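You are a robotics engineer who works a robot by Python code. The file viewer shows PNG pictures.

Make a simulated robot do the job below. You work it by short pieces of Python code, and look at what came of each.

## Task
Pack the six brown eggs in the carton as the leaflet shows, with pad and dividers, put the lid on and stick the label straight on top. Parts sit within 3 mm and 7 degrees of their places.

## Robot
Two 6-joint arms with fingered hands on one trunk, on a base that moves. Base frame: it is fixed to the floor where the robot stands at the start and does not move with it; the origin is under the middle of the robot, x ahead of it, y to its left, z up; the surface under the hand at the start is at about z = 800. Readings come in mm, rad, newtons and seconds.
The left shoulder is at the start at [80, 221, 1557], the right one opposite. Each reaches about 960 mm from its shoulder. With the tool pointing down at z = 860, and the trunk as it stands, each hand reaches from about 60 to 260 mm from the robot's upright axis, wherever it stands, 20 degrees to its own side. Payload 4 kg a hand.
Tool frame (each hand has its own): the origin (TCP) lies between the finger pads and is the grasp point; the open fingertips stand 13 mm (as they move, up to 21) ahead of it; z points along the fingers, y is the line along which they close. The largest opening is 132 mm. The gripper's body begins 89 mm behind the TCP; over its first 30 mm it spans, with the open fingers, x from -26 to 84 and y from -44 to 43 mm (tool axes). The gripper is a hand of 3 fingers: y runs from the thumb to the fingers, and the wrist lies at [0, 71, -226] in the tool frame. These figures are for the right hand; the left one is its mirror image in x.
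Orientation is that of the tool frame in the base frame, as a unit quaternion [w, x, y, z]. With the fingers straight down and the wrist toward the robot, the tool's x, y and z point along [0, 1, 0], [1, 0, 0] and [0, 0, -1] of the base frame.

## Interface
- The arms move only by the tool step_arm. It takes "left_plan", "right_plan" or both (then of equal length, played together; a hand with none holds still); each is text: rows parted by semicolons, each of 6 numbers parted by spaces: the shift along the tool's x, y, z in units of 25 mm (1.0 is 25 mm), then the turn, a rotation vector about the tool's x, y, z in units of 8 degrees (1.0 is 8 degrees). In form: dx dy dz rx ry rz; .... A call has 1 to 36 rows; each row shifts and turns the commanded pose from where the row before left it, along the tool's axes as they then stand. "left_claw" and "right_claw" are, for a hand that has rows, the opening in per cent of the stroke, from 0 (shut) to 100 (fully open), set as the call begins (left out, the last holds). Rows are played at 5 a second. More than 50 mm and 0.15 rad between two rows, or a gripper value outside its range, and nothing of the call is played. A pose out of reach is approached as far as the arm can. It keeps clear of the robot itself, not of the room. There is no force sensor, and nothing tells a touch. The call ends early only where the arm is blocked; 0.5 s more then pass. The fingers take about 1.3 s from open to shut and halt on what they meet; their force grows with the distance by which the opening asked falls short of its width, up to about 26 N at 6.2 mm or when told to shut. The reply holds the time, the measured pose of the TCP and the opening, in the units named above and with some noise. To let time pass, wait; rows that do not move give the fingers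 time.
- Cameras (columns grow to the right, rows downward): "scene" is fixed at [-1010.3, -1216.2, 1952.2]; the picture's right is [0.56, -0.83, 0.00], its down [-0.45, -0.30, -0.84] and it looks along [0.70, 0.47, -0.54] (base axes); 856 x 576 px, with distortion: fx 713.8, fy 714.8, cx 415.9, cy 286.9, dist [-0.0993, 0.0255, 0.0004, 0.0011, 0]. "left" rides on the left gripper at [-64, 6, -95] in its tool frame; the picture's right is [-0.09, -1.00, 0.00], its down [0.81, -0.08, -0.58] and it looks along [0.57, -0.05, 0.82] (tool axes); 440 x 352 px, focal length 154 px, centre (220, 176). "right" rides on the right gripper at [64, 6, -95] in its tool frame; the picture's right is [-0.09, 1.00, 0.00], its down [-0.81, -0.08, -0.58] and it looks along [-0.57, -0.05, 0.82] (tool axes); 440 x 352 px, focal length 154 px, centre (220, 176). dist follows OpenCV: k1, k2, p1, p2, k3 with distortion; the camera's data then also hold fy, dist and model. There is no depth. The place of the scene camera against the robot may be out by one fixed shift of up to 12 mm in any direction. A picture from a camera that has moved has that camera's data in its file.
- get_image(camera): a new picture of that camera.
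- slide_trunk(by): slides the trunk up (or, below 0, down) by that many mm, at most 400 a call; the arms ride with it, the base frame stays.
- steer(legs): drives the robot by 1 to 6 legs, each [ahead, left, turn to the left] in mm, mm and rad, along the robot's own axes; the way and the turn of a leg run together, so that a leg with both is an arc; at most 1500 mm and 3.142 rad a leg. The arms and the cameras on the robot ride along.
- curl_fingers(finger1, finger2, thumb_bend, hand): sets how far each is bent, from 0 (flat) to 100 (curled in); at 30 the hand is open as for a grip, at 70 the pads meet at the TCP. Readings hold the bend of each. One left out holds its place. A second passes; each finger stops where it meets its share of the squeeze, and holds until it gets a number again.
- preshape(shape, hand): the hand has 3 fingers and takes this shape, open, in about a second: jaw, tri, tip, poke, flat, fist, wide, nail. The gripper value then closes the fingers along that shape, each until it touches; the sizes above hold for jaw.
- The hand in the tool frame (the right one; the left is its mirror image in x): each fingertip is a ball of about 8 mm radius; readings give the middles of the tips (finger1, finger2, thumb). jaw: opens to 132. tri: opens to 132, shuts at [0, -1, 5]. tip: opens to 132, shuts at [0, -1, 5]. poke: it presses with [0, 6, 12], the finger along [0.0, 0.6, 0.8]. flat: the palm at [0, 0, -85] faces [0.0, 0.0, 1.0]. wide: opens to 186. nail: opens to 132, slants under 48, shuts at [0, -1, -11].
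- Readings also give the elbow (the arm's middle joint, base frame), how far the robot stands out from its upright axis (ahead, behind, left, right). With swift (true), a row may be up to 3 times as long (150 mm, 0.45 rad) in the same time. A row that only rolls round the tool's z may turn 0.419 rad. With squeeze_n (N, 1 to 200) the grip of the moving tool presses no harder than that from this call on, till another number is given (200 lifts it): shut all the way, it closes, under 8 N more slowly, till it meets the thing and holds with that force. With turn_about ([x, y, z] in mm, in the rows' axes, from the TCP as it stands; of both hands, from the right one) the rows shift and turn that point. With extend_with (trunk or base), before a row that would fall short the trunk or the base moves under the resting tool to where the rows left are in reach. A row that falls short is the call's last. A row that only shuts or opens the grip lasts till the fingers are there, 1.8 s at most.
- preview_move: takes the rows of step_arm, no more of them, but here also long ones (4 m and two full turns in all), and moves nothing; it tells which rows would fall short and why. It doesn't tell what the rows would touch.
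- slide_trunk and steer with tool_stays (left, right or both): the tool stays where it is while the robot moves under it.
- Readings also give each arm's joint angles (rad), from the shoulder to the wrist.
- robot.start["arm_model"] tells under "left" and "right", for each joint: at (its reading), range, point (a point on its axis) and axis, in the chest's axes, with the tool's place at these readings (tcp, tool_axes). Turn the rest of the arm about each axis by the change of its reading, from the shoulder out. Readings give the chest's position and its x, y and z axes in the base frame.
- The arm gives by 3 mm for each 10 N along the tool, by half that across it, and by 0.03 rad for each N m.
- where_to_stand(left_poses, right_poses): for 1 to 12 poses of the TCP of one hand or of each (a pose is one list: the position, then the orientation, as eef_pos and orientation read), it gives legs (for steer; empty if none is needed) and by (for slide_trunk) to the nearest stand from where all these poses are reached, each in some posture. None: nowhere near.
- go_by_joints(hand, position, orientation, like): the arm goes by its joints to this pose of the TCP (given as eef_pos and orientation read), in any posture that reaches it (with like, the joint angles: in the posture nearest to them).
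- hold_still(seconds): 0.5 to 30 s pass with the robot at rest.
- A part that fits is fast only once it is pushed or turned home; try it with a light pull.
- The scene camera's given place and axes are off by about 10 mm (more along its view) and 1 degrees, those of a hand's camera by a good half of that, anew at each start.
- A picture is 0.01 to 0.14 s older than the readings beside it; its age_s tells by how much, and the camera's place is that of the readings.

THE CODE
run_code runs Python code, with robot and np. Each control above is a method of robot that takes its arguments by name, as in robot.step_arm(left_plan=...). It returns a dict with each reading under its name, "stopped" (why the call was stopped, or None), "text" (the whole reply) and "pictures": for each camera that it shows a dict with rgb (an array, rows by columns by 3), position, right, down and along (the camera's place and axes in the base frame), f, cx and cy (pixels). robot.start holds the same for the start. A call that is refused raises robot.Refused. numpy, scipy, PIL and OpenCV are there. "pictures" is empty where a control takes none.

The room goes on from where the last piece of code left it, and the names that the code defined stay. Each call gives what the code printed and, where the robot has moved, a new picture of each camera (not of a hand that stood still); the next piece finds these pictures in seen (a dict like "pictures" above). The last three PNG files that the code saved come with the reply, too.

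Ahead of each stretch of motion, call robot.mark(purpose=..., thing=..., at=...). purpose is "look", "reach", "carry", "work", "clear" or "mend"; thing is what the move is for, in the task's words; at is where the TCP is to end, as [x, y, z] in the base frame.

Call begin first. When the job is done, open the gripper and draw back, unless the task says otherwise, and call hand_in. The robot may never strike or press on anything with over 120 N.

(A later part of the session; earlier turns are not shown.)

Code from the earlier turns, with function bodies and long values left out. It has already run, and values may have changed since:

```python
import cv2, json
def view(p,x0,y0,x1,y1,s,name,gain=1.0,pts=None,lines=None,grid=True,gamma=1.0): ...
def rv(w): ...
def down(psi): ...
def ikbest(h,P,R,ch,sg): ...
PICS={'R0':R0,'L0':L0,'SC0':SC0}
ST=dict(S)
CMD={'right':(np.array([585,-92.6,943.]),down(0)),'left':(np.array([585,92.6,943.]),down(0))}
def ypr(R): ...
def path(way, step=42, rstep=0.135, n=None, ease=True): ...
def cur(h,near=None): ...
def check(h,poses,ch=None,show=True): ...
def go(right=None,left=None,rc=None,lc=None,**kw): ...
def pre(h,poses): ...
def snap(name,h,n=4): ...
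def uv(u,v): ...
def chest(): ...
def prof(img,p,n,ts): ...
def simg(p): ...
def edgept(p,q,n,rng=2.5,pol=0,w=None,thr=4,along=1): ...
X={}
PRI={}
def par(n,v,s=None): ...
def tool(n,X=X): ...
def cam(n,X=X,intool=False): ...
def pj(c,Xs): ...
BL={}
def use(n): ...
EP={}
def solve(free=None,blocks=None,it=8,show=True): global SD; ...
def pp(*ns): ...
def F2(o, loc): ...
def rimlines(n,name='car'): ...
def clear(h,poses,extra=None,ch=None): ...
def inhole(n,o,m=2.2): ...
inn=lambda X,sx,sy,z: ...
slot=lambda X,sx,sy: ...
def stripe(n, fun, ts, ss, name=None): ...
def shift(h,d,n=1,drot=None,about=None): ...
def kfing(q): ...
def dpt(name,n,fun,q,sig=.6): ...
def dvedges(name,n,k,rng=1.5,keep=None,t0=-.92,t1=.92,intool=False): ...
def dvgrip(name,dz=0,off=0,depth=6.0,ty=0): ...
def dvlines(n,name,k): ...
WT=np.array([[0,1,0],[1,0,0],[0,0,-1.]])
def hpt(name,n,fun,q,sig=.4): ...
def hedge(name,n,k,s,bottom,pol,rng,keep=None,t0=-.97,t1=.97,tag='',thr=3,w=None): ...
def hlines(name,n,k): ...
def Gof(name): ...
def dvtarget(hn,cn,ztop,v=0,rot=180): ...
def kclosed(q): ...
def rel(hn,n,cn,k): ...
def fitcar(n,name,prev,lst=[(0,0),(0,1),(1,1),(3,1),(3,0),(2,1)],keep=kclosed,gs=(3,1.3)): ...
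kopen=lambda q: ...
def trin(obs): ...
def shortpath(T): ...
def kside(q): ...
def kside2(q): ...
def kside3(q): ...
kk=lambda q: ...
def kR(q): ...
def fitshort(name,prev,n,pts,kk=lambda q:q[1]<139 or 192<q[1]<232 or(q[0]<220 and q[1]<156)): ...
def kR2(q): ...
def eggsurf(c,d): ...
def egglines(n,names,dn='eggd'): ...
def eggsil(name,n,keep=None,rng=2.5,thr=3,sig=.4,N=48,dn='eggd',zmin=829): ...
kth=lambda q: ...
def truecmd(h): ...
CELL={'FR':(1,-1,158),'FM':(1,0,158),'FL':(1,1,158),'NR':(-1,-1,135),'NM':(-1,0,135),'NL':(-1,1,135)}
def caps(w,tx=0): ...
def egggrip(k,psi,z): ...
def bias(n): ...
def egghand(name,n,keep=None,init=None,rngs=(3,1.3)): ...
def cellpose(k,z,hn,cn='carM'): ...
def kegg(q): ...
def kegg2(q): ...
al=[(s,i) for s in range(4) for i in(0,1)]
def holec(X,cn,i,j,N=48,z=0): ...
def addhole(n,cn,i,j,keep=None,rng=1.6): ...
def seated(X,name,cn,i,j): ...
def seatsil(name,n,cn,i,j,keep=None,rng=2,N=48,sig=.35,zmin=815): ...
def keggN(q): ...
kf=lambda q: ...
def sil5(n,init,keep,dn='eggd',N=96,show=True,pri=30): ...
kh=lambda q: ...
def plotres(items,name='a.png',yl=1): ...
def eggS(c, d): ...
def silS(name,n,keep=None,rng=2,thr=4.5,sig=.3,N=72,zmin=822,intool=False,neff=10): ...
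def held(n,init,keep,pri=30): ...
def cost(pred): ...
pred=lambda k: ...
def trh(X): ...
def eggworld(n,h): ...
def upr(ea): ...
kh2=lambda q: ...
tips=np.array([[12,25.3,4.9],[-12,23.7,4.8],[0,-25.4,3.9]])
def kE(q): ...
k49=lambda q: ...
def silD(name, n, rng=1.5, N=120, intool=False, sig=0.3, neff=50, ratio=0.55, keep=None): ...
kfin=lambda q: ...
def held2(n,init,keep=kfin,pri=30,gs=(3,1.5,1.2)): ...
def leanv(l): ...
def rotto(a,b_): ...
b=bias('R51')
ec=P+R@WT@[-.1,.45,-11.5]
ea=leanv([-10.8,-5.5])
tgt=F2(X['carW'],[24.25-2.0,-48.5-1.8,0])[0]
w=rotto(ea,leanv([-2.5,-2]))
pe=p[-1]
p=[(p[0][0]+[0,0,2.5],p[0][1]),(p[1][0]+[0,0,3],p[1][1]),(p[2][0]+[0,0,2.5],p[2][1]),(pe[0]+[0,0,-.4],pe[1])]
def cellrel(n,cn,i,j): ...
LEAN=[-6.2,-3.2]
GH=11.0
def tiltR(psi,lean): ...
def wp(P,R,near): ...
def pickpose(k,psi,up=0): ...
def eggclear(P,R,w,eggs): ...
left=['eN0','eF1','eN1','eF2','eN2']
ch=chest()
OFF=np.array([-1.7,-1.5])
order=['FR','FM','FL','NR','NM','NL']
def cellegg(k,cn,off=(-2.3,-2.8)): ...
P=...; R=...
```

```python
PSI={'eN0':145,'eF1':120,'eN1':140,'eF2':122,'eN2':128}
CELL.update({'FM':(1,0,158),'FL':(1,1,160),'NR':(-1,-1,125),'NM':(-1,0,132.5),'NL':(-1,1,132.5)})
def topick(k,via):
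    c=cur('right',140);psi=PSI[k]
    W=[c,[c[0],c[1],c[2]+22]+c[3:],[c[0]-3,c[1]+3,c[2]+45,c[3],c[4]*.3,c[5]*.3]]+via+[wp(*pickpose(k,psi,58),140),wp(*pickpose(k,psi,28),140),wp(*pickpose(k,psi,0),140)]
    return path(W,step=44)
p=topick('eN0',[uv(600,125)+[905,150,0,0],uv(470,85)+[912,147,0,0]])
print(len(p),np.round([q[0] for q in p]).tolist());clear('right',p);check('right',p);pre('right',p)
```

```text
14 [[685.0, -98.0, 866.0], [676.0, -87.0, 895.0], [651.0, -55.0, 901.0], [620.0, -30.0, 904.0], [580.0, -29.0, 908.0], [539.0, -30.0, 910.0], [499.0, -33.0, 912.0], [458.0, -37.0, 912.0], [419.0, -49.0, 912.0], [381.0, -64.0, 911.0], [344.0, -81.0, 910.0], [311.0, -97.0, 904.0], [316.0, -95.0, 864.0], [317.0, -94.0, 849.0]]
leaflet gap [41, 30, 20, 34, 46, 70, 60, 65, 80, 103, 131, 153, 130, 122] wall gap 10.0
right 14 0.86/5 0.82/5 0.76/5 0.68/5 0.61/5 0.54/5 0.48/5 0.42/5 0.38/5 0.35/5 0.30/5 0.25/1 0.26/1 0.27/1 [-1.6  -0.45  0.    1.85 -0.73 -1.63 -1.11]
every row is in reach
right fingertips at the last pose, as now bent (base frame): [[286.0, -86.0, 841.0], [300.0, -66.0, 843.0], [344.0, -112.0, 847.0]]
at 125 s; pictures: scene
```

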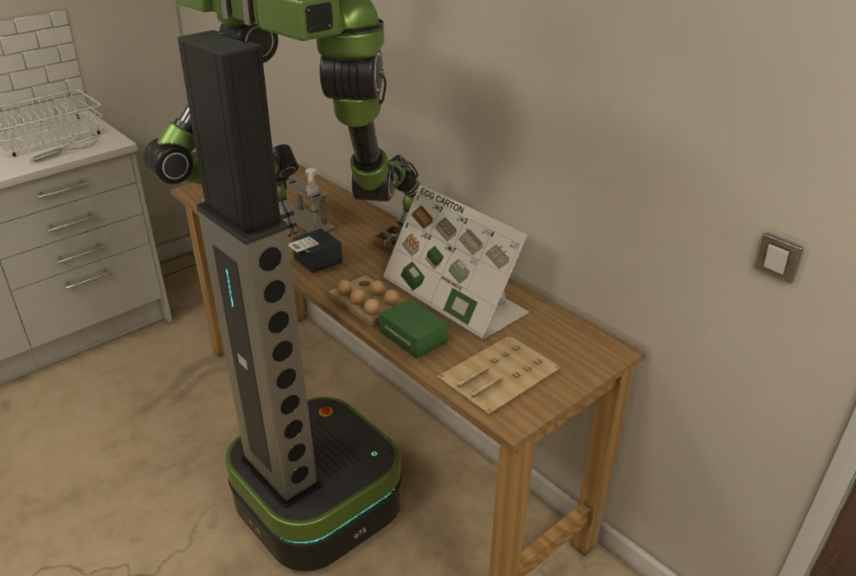

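```python
def topick(k,via):
    c=cur('right',140);psi=PSI[k];P,R=CMD['right']
    up=[(P+[0,0,14],R),(P+[0,0,38],R)]
    W=[[c[0],c[1],c[2]+38]+c[3:],[c[0]-12,c[1]+14,c[2]+53,c[3],c[4]*.3,c[5]*.3]]+via+[wp(*pickpose(k,psi,46),140)]
    return up+path(W,step=45)+[pickpose(k,psi,u) for u in(26,8,0)]
p=topick('eN0',[uv(600,125)+[905,150,0,0],uv(470,85)+[910,147,0,0]])
print(len(p),np.round([q[0] for q in p]).tolist());clear('right',p)
robot.mark(purpose='reach',thing='egg',at=p[-1][0].tolist())
r=go(right=p,rc=37)
snap('R54','right',8);use('R54')
view(PICS['R54'],160,100,300,230,8,'a.png',gain=1.2)
```

```text
16 [[685.0, -98.0, 860.0], [685.0, -98.0, 884.0], [677.0, -88.0, 897.0], [650.0, -55.0, 903.0], [617.0, -29.0, 905.0], [573.0, -29.0, 907.0], [530.0, -31.0, 909.0], [487.0, -34.0, 910.0], [444.0, -40.0, 909.0], [403.0, -52.0, 907.0], [363.0, -69.0, 903.0], [325.0, -89.0, 897.0], [312.0, -97.0, 895.0], [314.0, -96.0, 875.0], [316.0, -94.0, 857.0], [317.0, -94.0, 849.0]]
leaflet gap [39, 47, 31, 19, 35, 49, 66, 60, 69, 88, 113, 139, 148, 136, 126, 122] wall gap 10.0
right t 129.1 meas [317.3 -94.3 849.4] [145.12   3.14  -6.26] | meas-cmd [ 0.16 -0.25  0.04] [0.11 0.05 0.29] | w 47.8 bend [55.0, 55.0, 55.0] q [-1.607, -0.447, 0.0, 1.852, -0.728, -1.632, -1.101] chest [168.2, -31.5, 1518.3] stopped None
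at 129 s; pictures: scene, right, a.png
```

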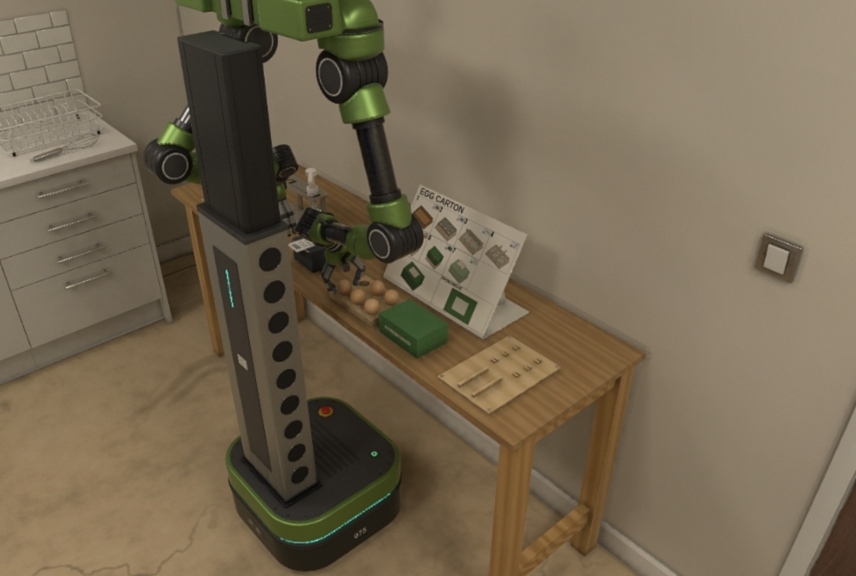

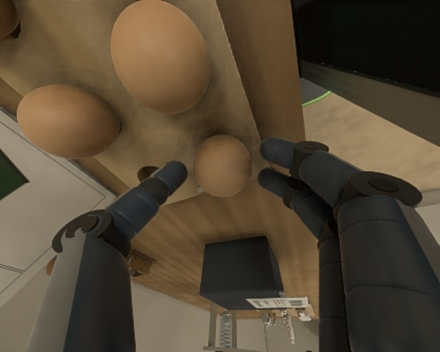

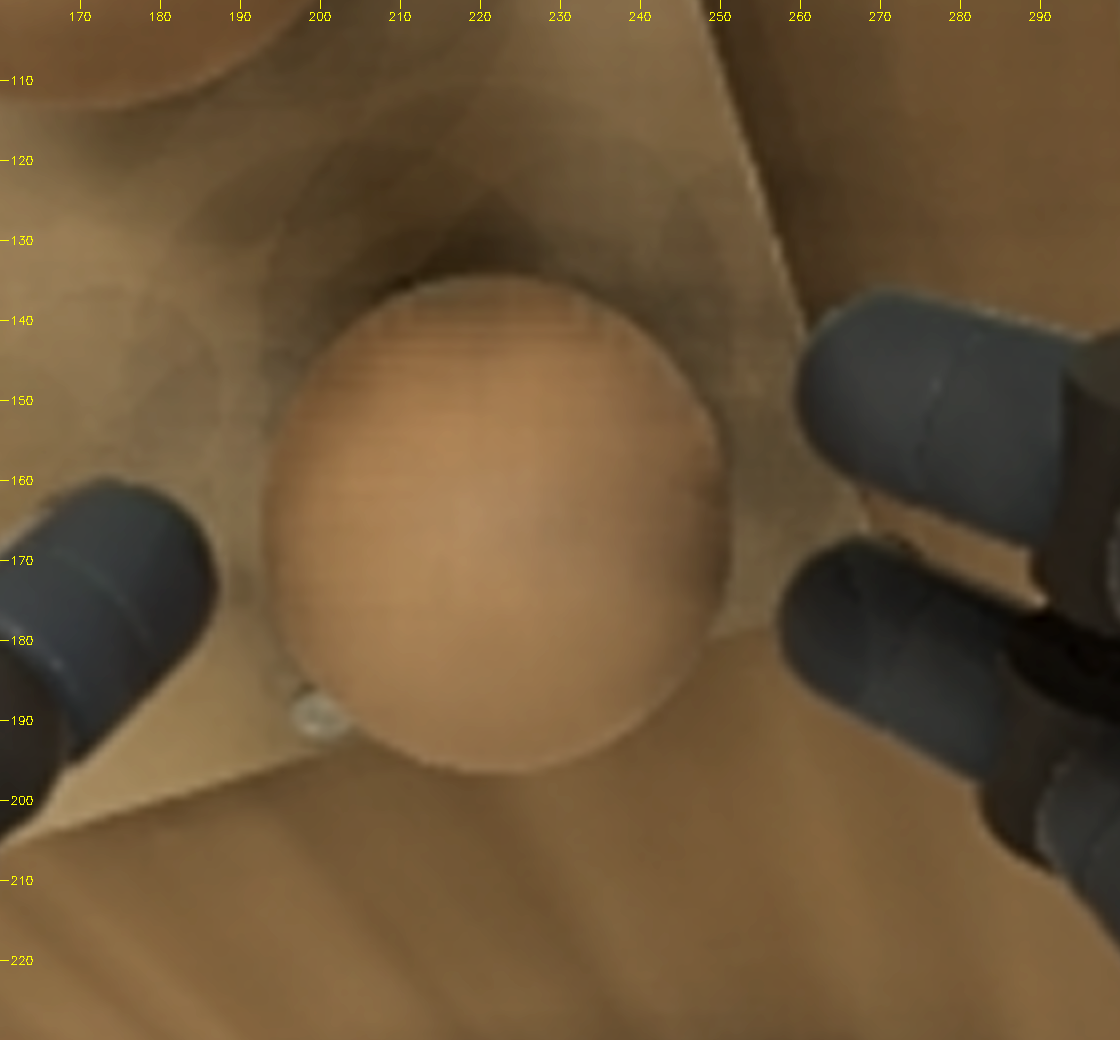

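```python
k54=lambda q:not(q[0]<207 and q[1]>158)
plotres([held('R54',[0,0,-11,0,0],k54)],'b.png');print(eggworld('R54',X['hR54']),X['eN0w'],bias('R54'))
```

```text
R54 [ -0.51  -1.05 -10.58  -1.54   1.03] [0.07 0.24 0.32 1.48 1.17] 58 0.15
(array([319.16, -93.56, 838.9 ]), array([-0.14, -0.07,  0.99])) [318.17 -93.32 838.43   1.83  -5.85] [-0.14 -0.7  -0.11]
at 129 s; pictures: b.png
```

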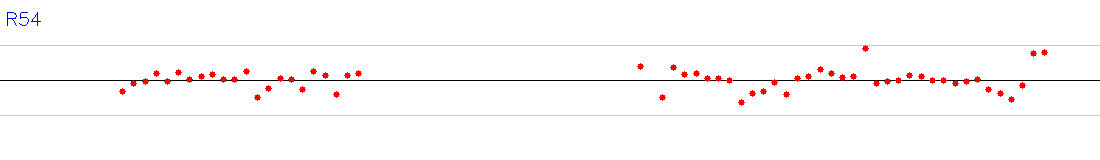

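```python
def gripegg(n,k):
    h=X['h'+n];P,R=CMD['right'];d=R@WT@np.array([h[0]-.1,h[1],0])
    r=go(right=shift('right',d,1),rc=0,squeeze_n=6);print(ST['right_fingertips'])
gripegg('R54','eN0')
snap('R55','right',8);use('R55')
plotres([held('R55',[0,0,-11,0,0],lambda q:k54(q) and kfin(q))],'b.png');print(eggworld('R55',X['hR55']))
view(PICS['R55'],160,100,300,230,8,'a.png',gain=1.2,pts=EP['hR55S@R55'])
```

```text
right t 129.8 meas [319.  -93.4 849.3] [145.12   3.14  -6.26] | meas-cmd [ 0.77  0.15 -0.21] [0.11 0.05 0.29] | w 32.9 bend [59.0, 60.0, 60.0] q [-1.597, -0.445, 0.0, 1.854, -0.73, -1.628, -1.11] chest [168.2, -31.4, 1518.3] stopped None
[[11.7, 25.8, 4.6], [-12.0, 24.8, 6.2], [-0.3, -26.5, 3.3]]
R55 [  0.83   0.38 -11.76   1.2    2.25] [0.09 0.3  0.41 1.79 1.18] 51 0.11
(array([319.31, -92.6 , 837.83]), array([-0.13, -0.02,  0.99]))
at 130 s; pictures: scene, right, b.png, a.png
```

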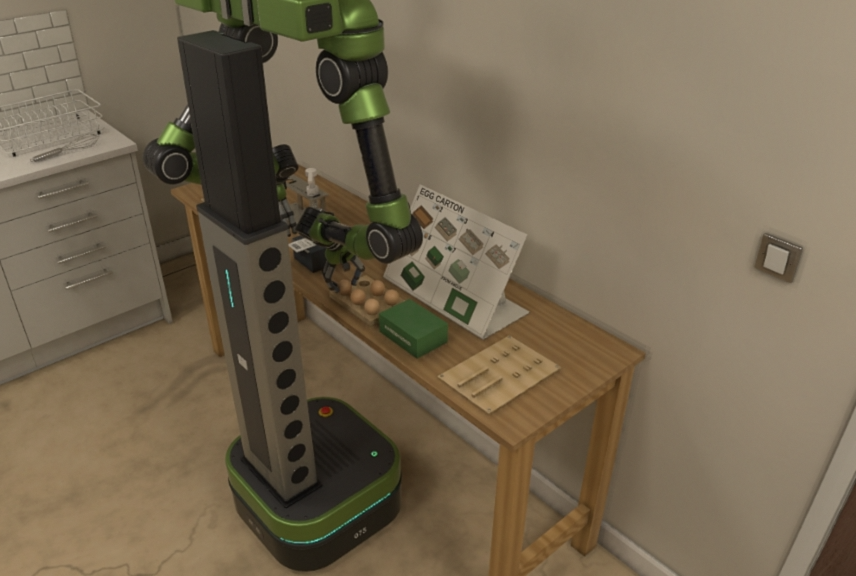

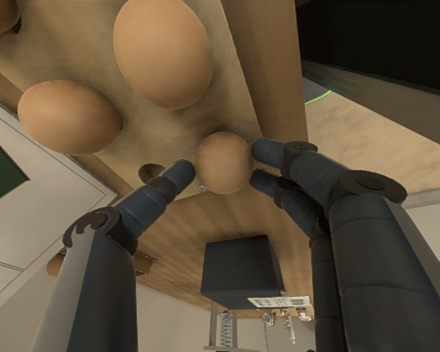

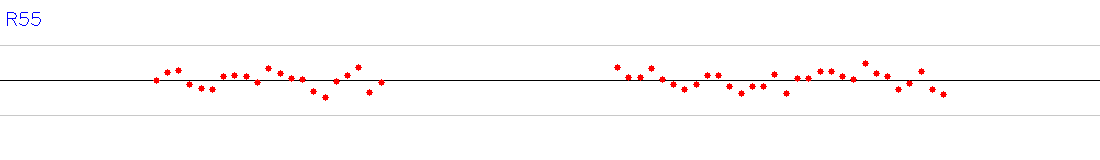

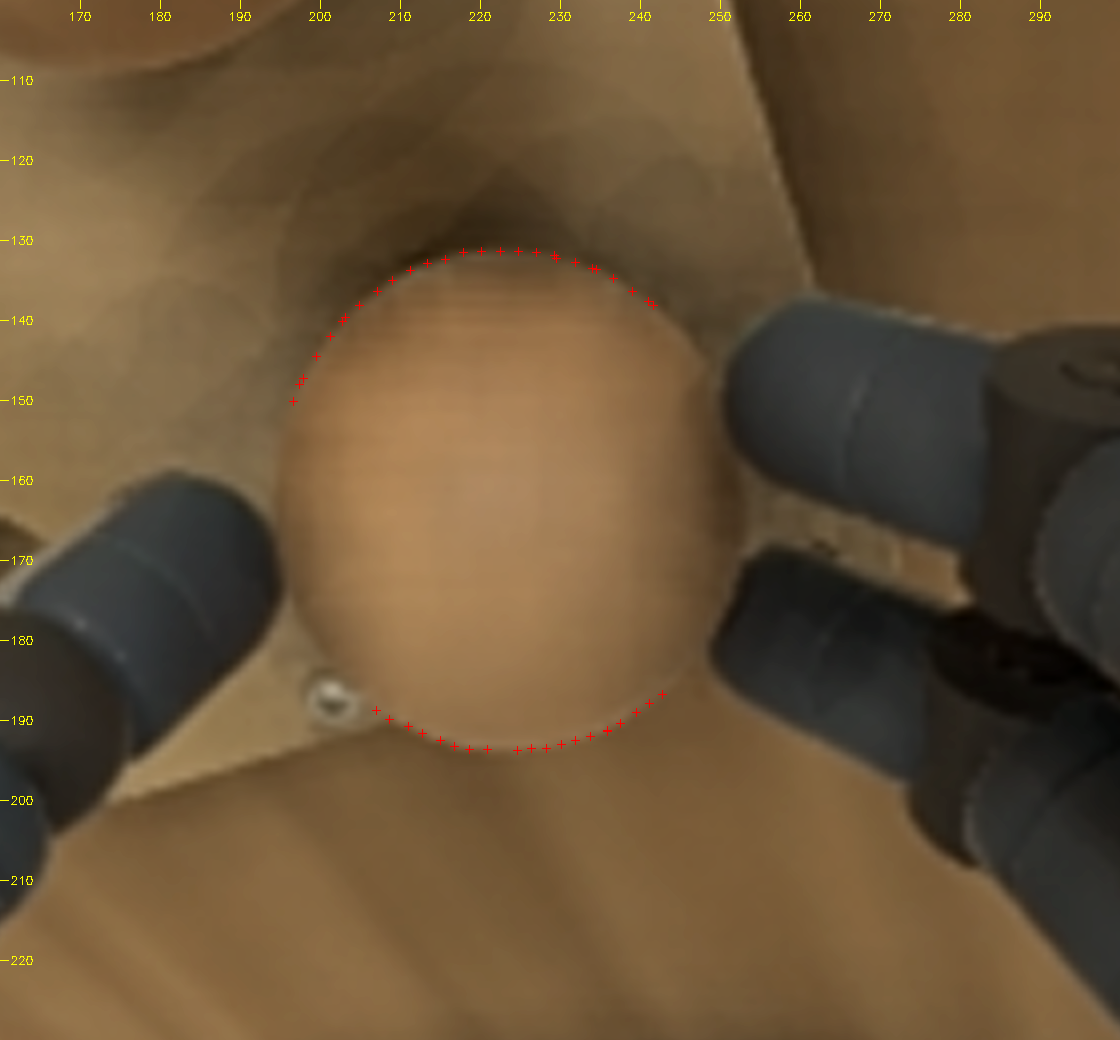

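```python
OFF=np.array([-1.6,-1.4]);LT=np.array([-1.4,-1.4]);ZS=835.3
def placepose(k,h,cn,up=0,b=np.zeros(3)):
    i,j,th=CELL[k];R=down(th+X[cn][3]);ea=R@WT@rv([np.radians(h[3]),np.radians(h[4]),0])@np.array([0,0,1.])
    R=rv(np.radians(rotto(ea,rv([0,0,np.radians(X[cn][3])])@leanv(LT))))@R
    e=F2(X[cn],[i*24.25+OFF[0],j*48.5+OFF[1],0])[0];e[2]=ZS+up
    return e-R@WT@h[:3]-b,R
def tocell(k,h,cn,via):
    c=cur('right',140);P,R=CMD['right'];ax=-R[:,2]
    up=[(P+ax*10,R),(P+ax*32,R)]
    W=[list(P+ax*32)+c[3:],list(P+ax*58+[14,8,0])+c[3:]]+via+[wp(*placepose(k,h,cn,62),140),wp(*placepose(k,h,cn,42),140)]
    return up+path(W,step=44)
X['hB']=np.array([.8,.7,-11.2,-.3,1.6])
p=tocell('FM',X['hB'],'carY',[uv(470,88)+[916,147,0,0],uv(600,135)+[915,150,0,0]])
print(len(p),np.round([q[0] for q in p]).tolist());clear('right',p);check('right',p)
robot.mark(purpose='carry',thing='egg',at=placepose('FM',X['hB'],'carY')[0].tolist())
r=go(right=p)
snap('R56','right',8);use('R56')
view(PICS['R56'],130,20,370,260,4.5,'a.png',gain=1.5,lines=rimlines('R56','carY'))
```

```text
14 [[317.0, -94.0, 859.0], [315.0, -95.0, 881.0], [321.0, -92.0, 900.0], [353.0, -75.0, 911.0], [389.0, -59.0, 914.0], [427.0, -45.0, 915.0], [465.0, -34.0, 916.0], [505.0, -28.0, 916.0], [544.0, -23.0, 916.0], [584.0, -19.0, 915.0], [624.0, -20.0, 915.0], [661.0, -34.0, 913.0], [690.0, -51.0, 903.0], [690.0, -51.0, 889.0]]
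leaflet gap [126, 139, 144, 126, 100, 79, 67, 66, 74, 55, 46, 39, 48, 53] wall gap 19.0
right 14 0.28/1 0.27/1 0.29/5 0.33/5 0.36/5 0.39/5 0.42/5 0.48/5 0.53/5 0.60/5 0.66/5 0.74/5 0.84/5 0.88/5 [-0.75  0.35  0.    1.14 -0.61 -1.13 -1.98]
right t 133.9 meas [689.1 -50.5 889.8] [151.76  -0.91  -1.61] | meas-cmd [-0.97  0.38  1.3 ] [ 0.12  0.03 -0.05] | w 31.6 bend [60.0, 60.0, 60.0] q [-0.761, 0.335, 0.0, 1.171, -0.604, -1.148, -1.981] chest [171.2, -30.1, 1517.2] stopped None
at 134 s; pictures: scene, right, a.png
```

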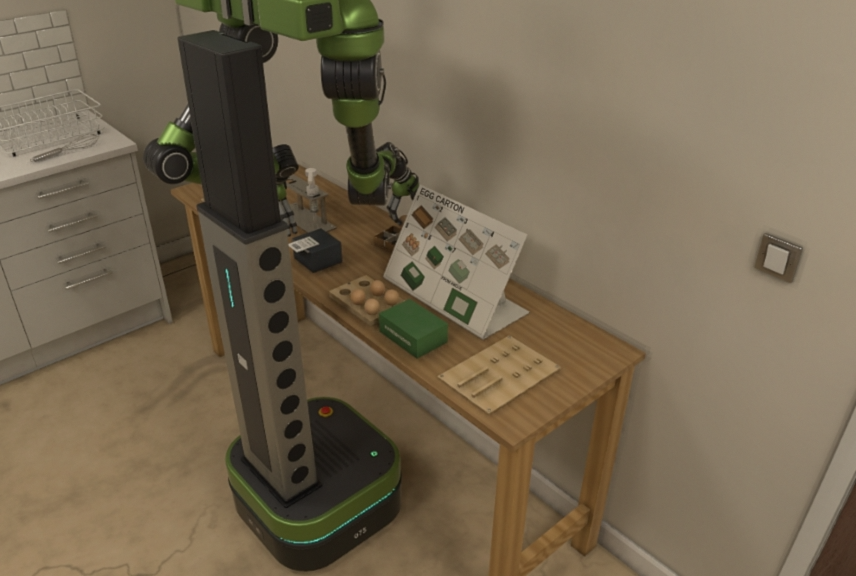

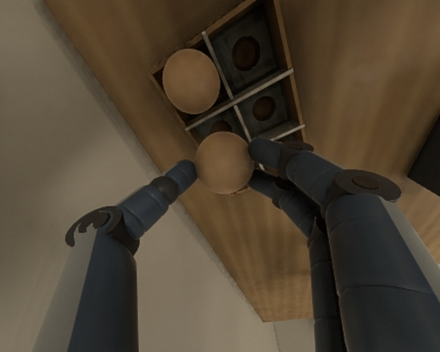

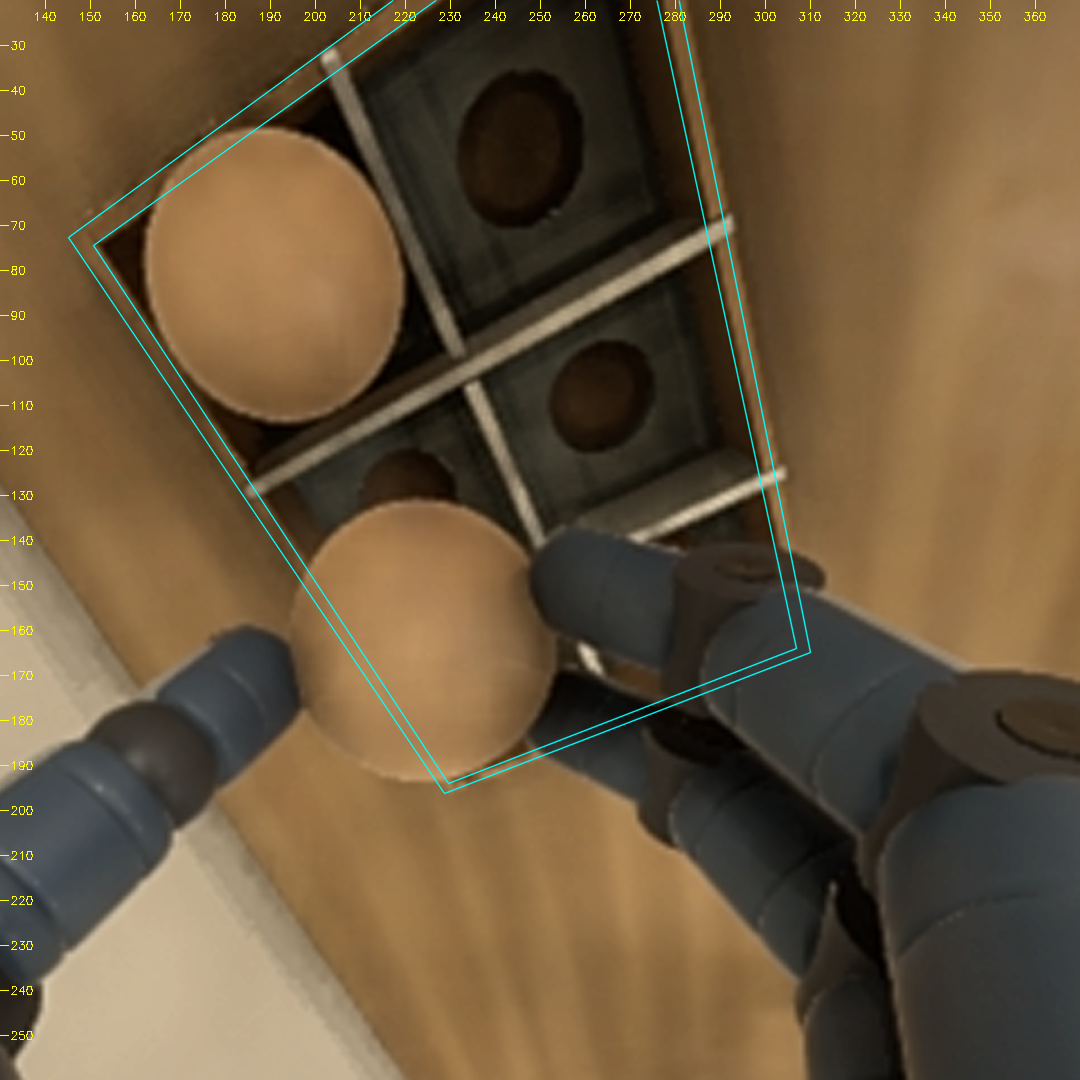

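```python
FP=[np.array([[244,146],[254,134],[282,137],[300,136],[316,146],[345,162],[380,168],[440,215],[440,352],[305,352],[303,240],[270,203],[243,187]],np.float32),
    np.array([[200,168],[188,155],[168,158],[140,183],[60,215],[20,352],[145,352],[150,228],[180,205],[200,182]],np.float32)]
def kmask(n,cn,placed,m=3):
    c=cam(n);polys=list(FP)+[cv2.convexHull(pj(c,eggS(cellegg(k,cn),X['eggD'])).astype(np.float32))[:,0] for k in placed]
    return lambda q:np.hypot(q[0]-223.5,q[1]-163)>36 and all(cv2.pointPolygonTest(P_,(float(q[0]),float(q[1])),True)<(-m if i>1 else 0) for i,P_ in enumerate(polys))
def carfit(n,name,prev,placed,holes=()):
    use(n);kp=kmask(n,prev,placed);fitcar(n,name,prev,lst=al,keep=kp)
    for i,j in holes: addhole(n,name,i,j,keep=kp)
    if holes: solve(['d'+n,name],show=False);pp(name)
def restfit(k,n,cn,keep=None):
    nm='r'+k+n;par(nm,np.r_[cellegg(k,cn),3,-3],[5,5,.4,15,15]);PRI[nm][0][2]=835.3
    for g in(3,1.5,1.2):
        a=silD(nm,n,rng=g,keep=keep);solve([nm],show=False)
    i,j,_=CELL[k];Q=rv([0,0,-np.radians(X[cn][3])]);x=X[nm]
    print(k,'rests at',Q@(x[:3]-F2(X[cn],[i*24.25,j*48.5,0])[0])+[0,0,829.3],'lean',(Q@[x[4],-x[3],0])[:2],'+-',SD[nm][3:],len(a[0]))
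carfit('R56','car56','carY',['FR'],[(-1,-1),(-1,0)])
restfit('FR','R56','car56')
plotres([held('R56',X['hB'],kfin)],'b.png');cellrel('R56','car56',1,0)
view(PICS['R56'],130,20,370,260,4.5,'a.png',gain=1.5,lines=rimlines('R56','car56'),pts=np.vstack([v for k,v in EP.items() if 'R56' in k]))
```

```text
rms 0.36 {}
car56 [665.69 -46.61 829.3   -6.2 ] +- [0.56 0.56 0.05 0.12]
dR56 [-0.   -0.    0.08  0.01  0.01  0.  ] +- [0.55 0.55 0.2  0.89 0.9  0.9 ]
car56 [665.81 -46.55 829.3   -6.28] +- [0.56 0.56 0.05 0.11]
FR rests at [ -1.84  -3.25 835.34] lean [ 8.02 -5.43] +- [2.09 2.34] 77
R56 [  0.95   0.7  -11.69   0.83   1.66] [0.07 0.21 0.29 1.3  1.15] 55 0.16
egg in cell [ -1.8   -1.13 877.57] lean [-1.01 -0.45] bias [-0.9   0.55  0.76]
at 134 s; pictures: b.png, a.png
```

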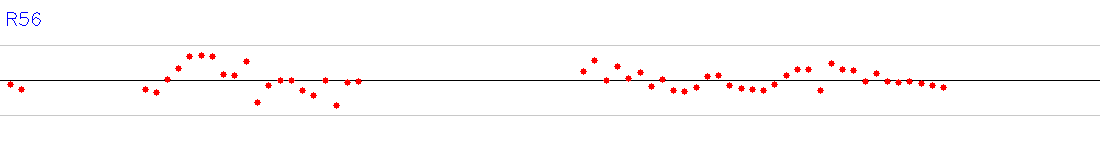

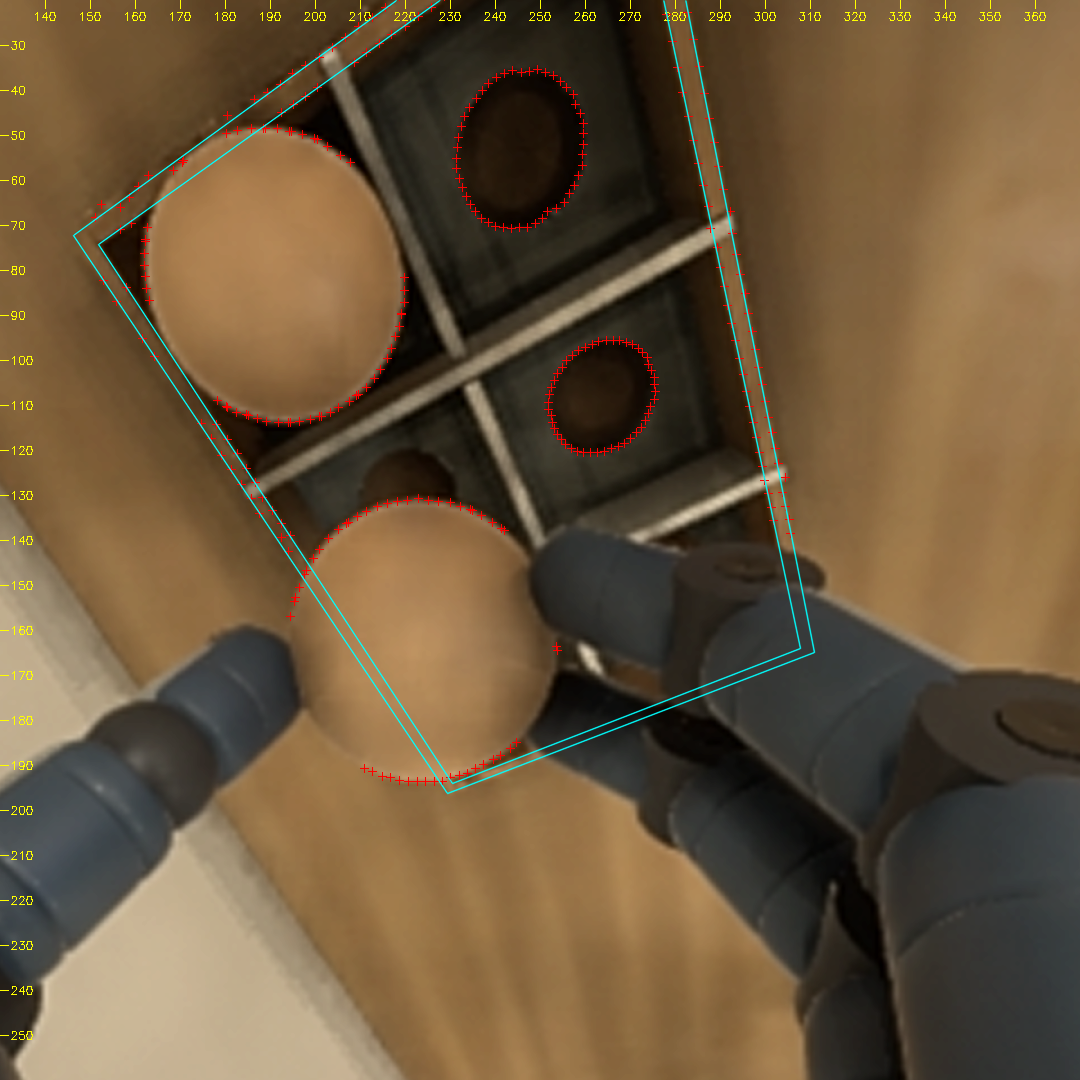

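```python
def lower(k,h,cn,n):
    b=bias(n);p=[placepose(k,h,cn,u,b) for u in(30,16,6,1,-.2)]
    r=go(right=p)
X['hB']=np.array([.9,.7,-11.55,.3,1.6])
lower('FM',X['hB'],'car56','R56')
snap('R57','right',8);carfit('R57','car57','car56',['FR'],[(-1,-1),(-1,0)])
plotres([held2('R57',X['hB'])],'b.png');cellrel('R57','car57',1,0)
view(PICS['R57'],130,20,370,260,4.5,'a.png',gain=1.5,lines=rimlines('R57','car57'),pts=np.vstack([v for k,v in EP.items() if 'R57' in k]))
```

```text
right t 135.2 meas [690.4 -51.2 847. ] [151.61  -0.77  -2.06] | meas-cmd [0.26 0.03 1.1 ] [-0.08 -0.02 -0.18] | w 31.7 bend [60.0, 60.0, 60.0] q [-0.757, 0.368, 0.0, 0.997, -0.649, -1.025, -1.883] chest [171.0, -30.2, 1517.3] stopped None
rms 0.38 {}
car57 [666.07 -46.46 829.3   -6.29] +- [0.55 0.55 0.05 0.09]
dR57 [-0.    0.   -0.25 -0.07  0.14  0.  ] +- [0.55 0.55 0.1  0.83 0.89 0.9 ]
car57 [666.19 -46.38 829.29  -6.39] +- [0.55 0.55 0.05 0.08]
R57 [ 1.05  1.7  -9.99 -6.59 -0.37] [0.32 1.4  1.92 8.65 7.39] 22 0.07 world [688.7  -51.74 837.08] lean [-3.15 -8.08]
egg in cell [ -1.28  -2.82 837.09] lean [-2.23 -8.38] bias [0.24 0.11 1.21]
at 135 s; pictures: scene, right, b.png, a.png
```

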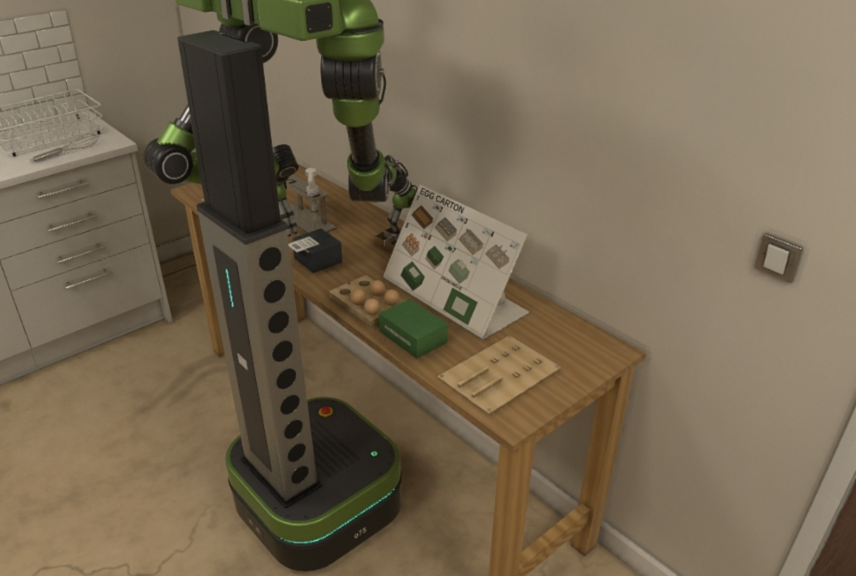

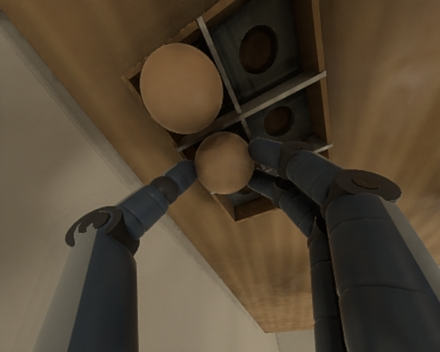

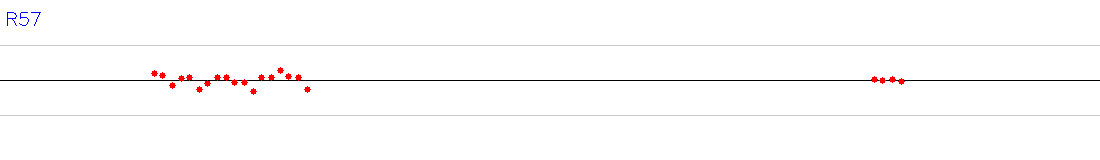

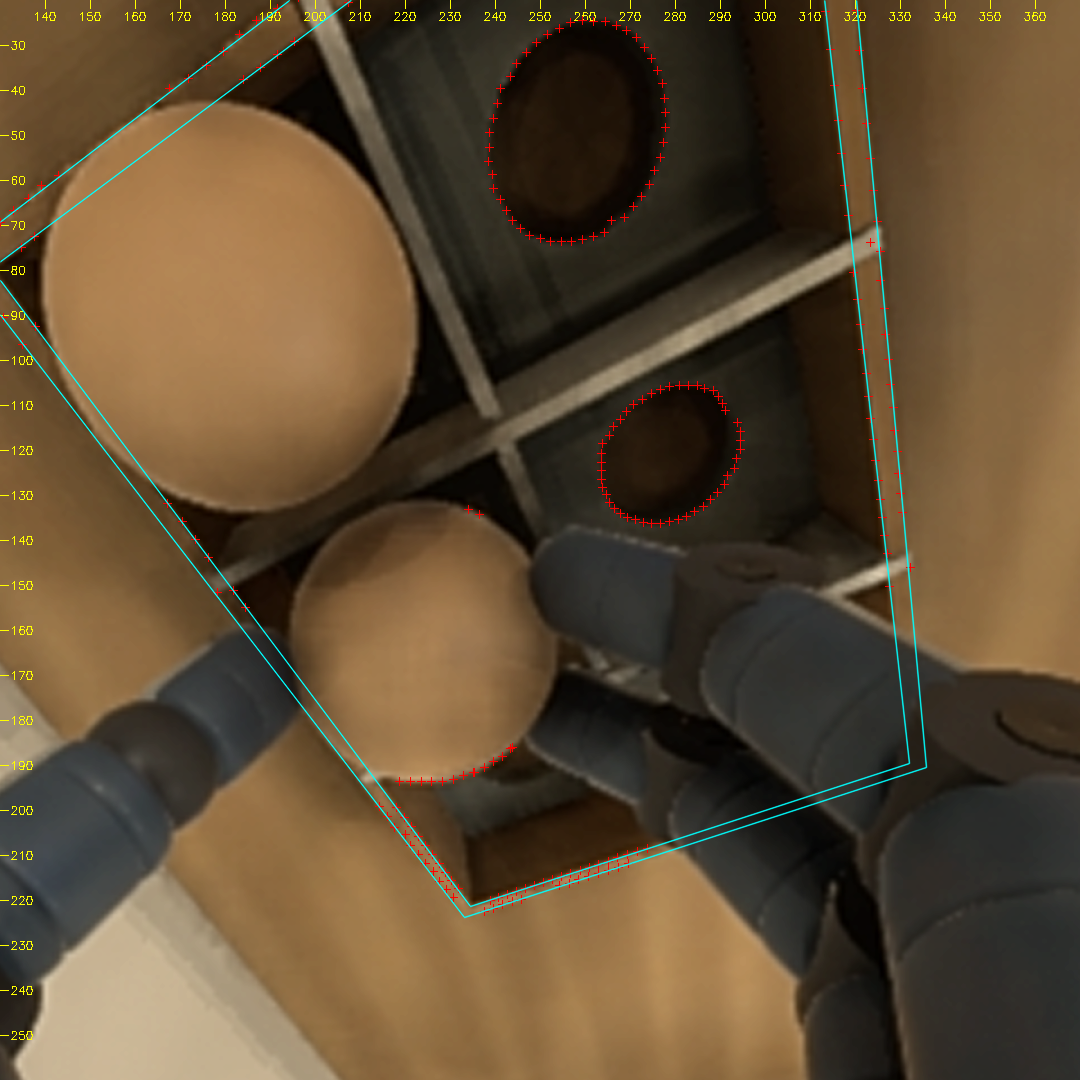

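```python
X['hR57'][:]=X['hB'];cellrel('R57','car57',1,0)
def letgo(k,n,cn,prev,placed,h,rc=35):
    P=CMD['right'][0];robot.mark(purpose='clear',thing='egg',at=[P[0],P[1],P[2]+50])
    r=go(right=[CMD['right']]*2,rc=rc)
    snap(n,'right',8);carfit(n,cn,prev,placed)
    nm='h'+n;par(nm,np.r_[h[:3]+[.5,1.3,-.3],h[3]-3,h[4]+1],[10,10,.5,3,3])
    for g in(4,2,1.2):
        a=silS(nm,n,rng=g,N=96,intool=True,neff=40,sig=.4,thr=3);solve([nm],show=False)
    cellrel(n,cn,*CELL[k][:2])
    view(PICS[n],160,100,300,230,8,'a.png',gain=1.5,lines=rimlines(n,cn),pts=EP[nm+'S@'+n])
letgo('FM','R58','car58','car57',['FR'],X['hB'])
```

```text
egg in cell [ -0.77  -1.9  835.56] lean [-1.48 -1.28] bias [0.24 0.11 1.21]
right t 136.6 meas [690.7 -51.4 845.8] [151.61  -0.77  -2.06] | meas-cmd [ 0.56 -0.17 -0.1 ] [-0.08 -0.02 -0.18] | w 44.8 bend [56.0, 56.0, 56.0] q [-0.757, 0.368, 0.0, 0.993, -0.649, -1.025, -1.881] chest [171.3, -30.1, 1517.3] stopped None
rms 0.36 {}
car58 [666.3  -46.59 829.3   -6.25] +- [0.55 0.55 0.05 0.09]
dR58 [-0.    0.   -0.01 -0.07  0.08  0.  ] +- [0.55 0.55 0.1  0.83 0.89 0.9 ]
egg in cell [ -0.77  -2.13 835.75] lean [-1.54 -2.28] bias [ 0.54 -0.04  0.69]
at 137 s; pictures: scene, right, a.png
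```

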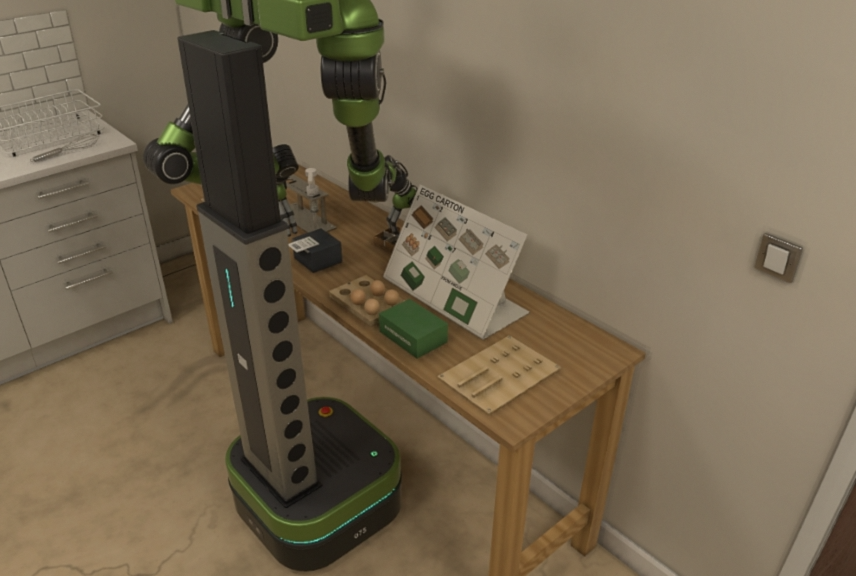

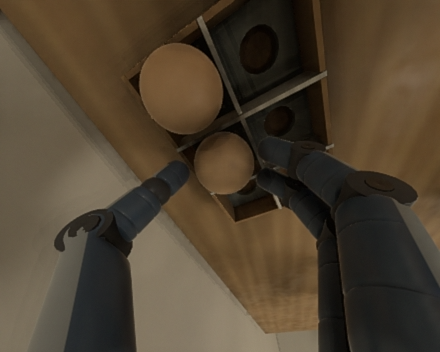

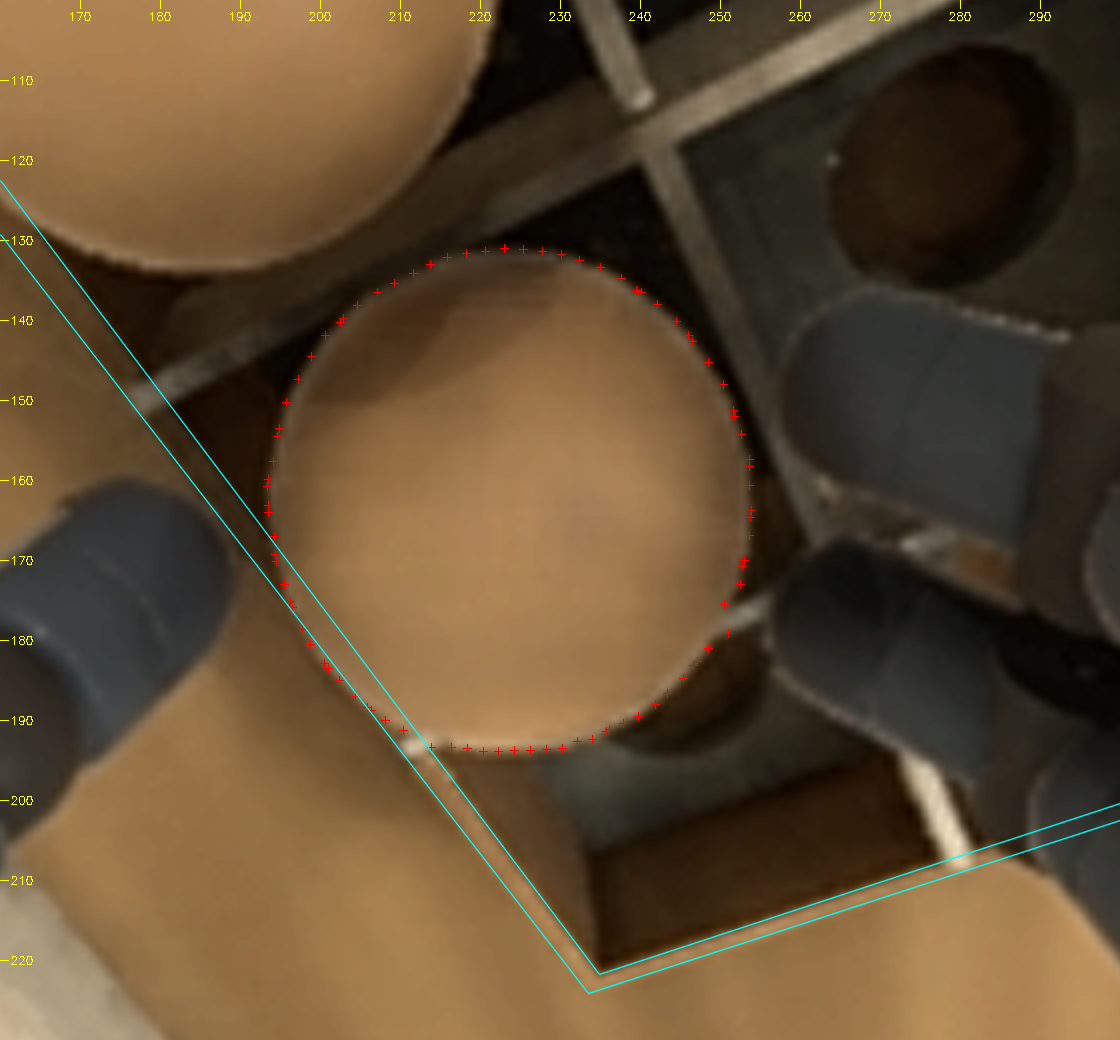

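```python
def eggloc(X,nm,cn,i,j):
    x=X[nm];Q=rv([0,0,np.radians(X[cn][3])]);t=Q@np.array([-x[4],x[3],0])
    return np.r_[F2(X[cn],[i*24.25+x[0],j*48.5+x[1],x[2]-829.3])[0],t[0],t[1]]
def silC(nm,n,cn,i,j,rng=1.3,N=120,sig=.3,neff=40,ratio=.55,keep=None):
    p=PICS[n];c=cam(n);f=lambda X:eggS(eggloc(X,nm,cn,i,j),X['eggD'])
    q=pj(c,f(X));an=np.linspace(0,2*np.pi,N,endpoint=False);nn=np.c_[np.cos(an),np.sin(an)]
    I=(q@nn.T).argmax(0);E=[];J=[];img=simg(p)
    for k,ii in enumerate(I):
        if not(4<q[ii,0]<435 and 4<q[ii,1]<347) or (keep and not keep(q[ii])): continue
        e=edgept(p,q[ii],nn[k],rng=rng,thr=4,along=0,w=[.7,.3,0],pol=-1)
        if e is None: continue
        v=prof(img,e,nn[k],np.array([-2.5,1.3,2.2,3.2,-1.2]));r_=v[:,0]
        if r_[1:4].max()>ratio*r_[0] or r_[0]<70 or v[4,2]>v[4,0]*.68: continue
        E.append(e);J.append(k)
    key=nm+'C@'+n;E=np.array(E);Nn=nn[J];EP[key]=E;w=min(1,(neff/len(E))**.5)/sig
    o='o'+key
    if o not in X: par(o,[0,0,0],[.3,.3,.15])
    BL[key]=([nm,o],lambda X:((pj(c,f(X))@Nn.T).max(0)+Nn@X[o][:2]+X[o][2]-(E*Nn).sum(1))*w)
    return o,(n,np.degrees(an[J]),w)
def restjoint(k,views,init=(-1.5,-2.5,835.3,-2,-4),plot='b.png'):
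    nm='L'+k;par(nm,init,[5,5,1,15,15]);i,j,_=CELL[k]
    for kk in [kk for kk in BL if kk.startswith(nm+'C@')]: BL.pop(kk)
    for g in(2.5,1.3,1.0):
        A=[silC(nm,n,cn,i,j,rng=g) for n,cn in views];solve([nm]+[a[0] for a in A],show=False)
    print(k,X[nm],'+-',SD[nm],[X[a[0]].round(2).tolist() for a in A])
    if plot: plotres([(a[1][0],a[1][1],BL[nm+'C@'+a[1][0]][1](X)/a[1][2]) for a in A],plot)
restjoint('FR',[('R53','carY'),('R56','car56'),('R57','car57'),('R58','car58')])
for th in(158,165,172,180):
    R=down(th+X['car58'][3]);P=cellegg('FR','car58',(-1.9,-3.2))+[0,0,GH]
    print(th,eggclear(P,R,46,[cellegg('FM','car58',(-.8,-2.1))]));clear('right',[(P,R)])
```

```text
FR [ -1.71  -3.21 835.28   4.68  -9.06] +- [0.09 0.08 0.2  1.13 1.07] [[0.27, 0.05, -0.05], [0.12, -0.1, 0.04], [-0.13, -0.12, 0.02], [-0.2, 0.06, -0.06]]
158 7.9574456463463505
leaflet gap [30] wall gap 14.0
165 11.985237434021712
leaflet gap [22] wall gap 13.0
172 15.966321678223146
leaflet gap [14] wall gap 13.0
180 20.40681316213245
leaflet gap [4] wall gap 13.0
at 137 s; pictures: b.png
```

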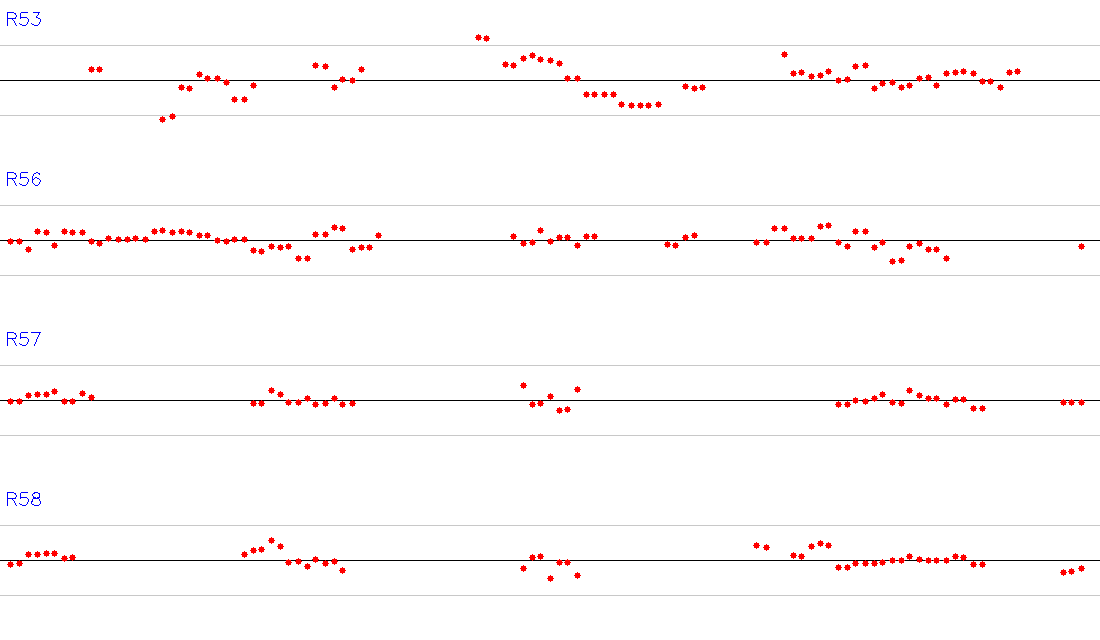

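```python
P,R=CMD['right'];b=bias('R58')
e1=F2(X['car58'],[24.25-1.75,-48.5-3.2,6.0])[0]
Rg=tiltR(153,[-.5,-2]);Pg=e1-Rg@np.array([0,.3,11.3])-np.array([.5,0,.9])
c=cur('right',150);g=wp(Pg,Rg,150)
p=[(P+[0,0,12],R),(P+[0,0,30],R)]+path([list(P+[0,0,30])+c[3:],list((P+Pg)/2+[0,0,38])+list((np.array(c[3:])+g[3:])/2),list(Pg+[0,0,33])+g[3:]],n=3,ease=False)+[(Pg+[0,0,u],Rg) for u in(24,8,0)]
eg=[e1,cellegg('FM','car58',(-.8,-2.1))]
print([round(eggclear(q,Rr,45,eg),1) for q,Rr in p]);clear('right',p)
robot.mark(purpose='mend',thing='egg',at=Pg.tolist())
r=go(right=p)
snap('R59','right',8);carfit('R59','car59','car58',['FM'],[(-1,-1)])
restjoint('FR',[('R53','carY'),('R56','car56'),('R57','car57'),('R58','car58'),('R59','car59')])
P,R=tool('R59');print(WT.T@R.T@(eggloc(X,'LFR','car59',1,-1)[:3]-P))
view(PICS['R59'],160,100,300,260,7,'a.png',gain=1.5,lines=rimlines('R59','car59'),pts=EP['LFRC@R59'])
```

```text
[np.float64(5.7), np.float64(17.3), np.float64(20.0), np.float64(21.6), np.float64(19.3), np.float64(12.6), np.float64(3.4), np.float64(1.0)]
leaflet gap [61, 58, 48, 44, 30, 26, 21, 20] wall gap 14.0
right t 138.7 meas [ 682.5 -100.4  846.3] [152.94  -0.65  -2.01] | meas-cmd [-0.2   0.57  0.61] [ 0.09  0.17 -0.07] | w 44.8 bend [56.0, 56.0, 56.0] q [-0.672, 0.271, 0.0, 1.136, -0.6, -0.998, -2.012] chest [171.1, -30.5, 1517.3] stopped None
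rms 0.52 {}
car59 [666.6  -46.28 829.3   -6.06] +- [0.56 0.56 0.05 0.11]
dR59 [-0.    0.    0.09 -0.36  0.05  0.  ] +- [0.55 0.55 0.16 0.84 0.89 0.9 ]
car59 [666.65 -46.2  829.28  -6.07] +- [0.56 0.56 0.05 0.11]
FR [ -1.7   -3.21 835.33   3.21 -10.51] +- [0.09 0.07 0.17 0.93 1.  ] [[0.36, -0.01, 0.0], [0.15, -0.13, 0.03], [-0.05, -0.13, 0.0], [-0.2, 0.01, -0.03], [-0.27, 0.09, -0.02]]
[ -0.17   0.45 -10.6 ]
at 139 s; pictures: scene, right, b.png, a.png
```

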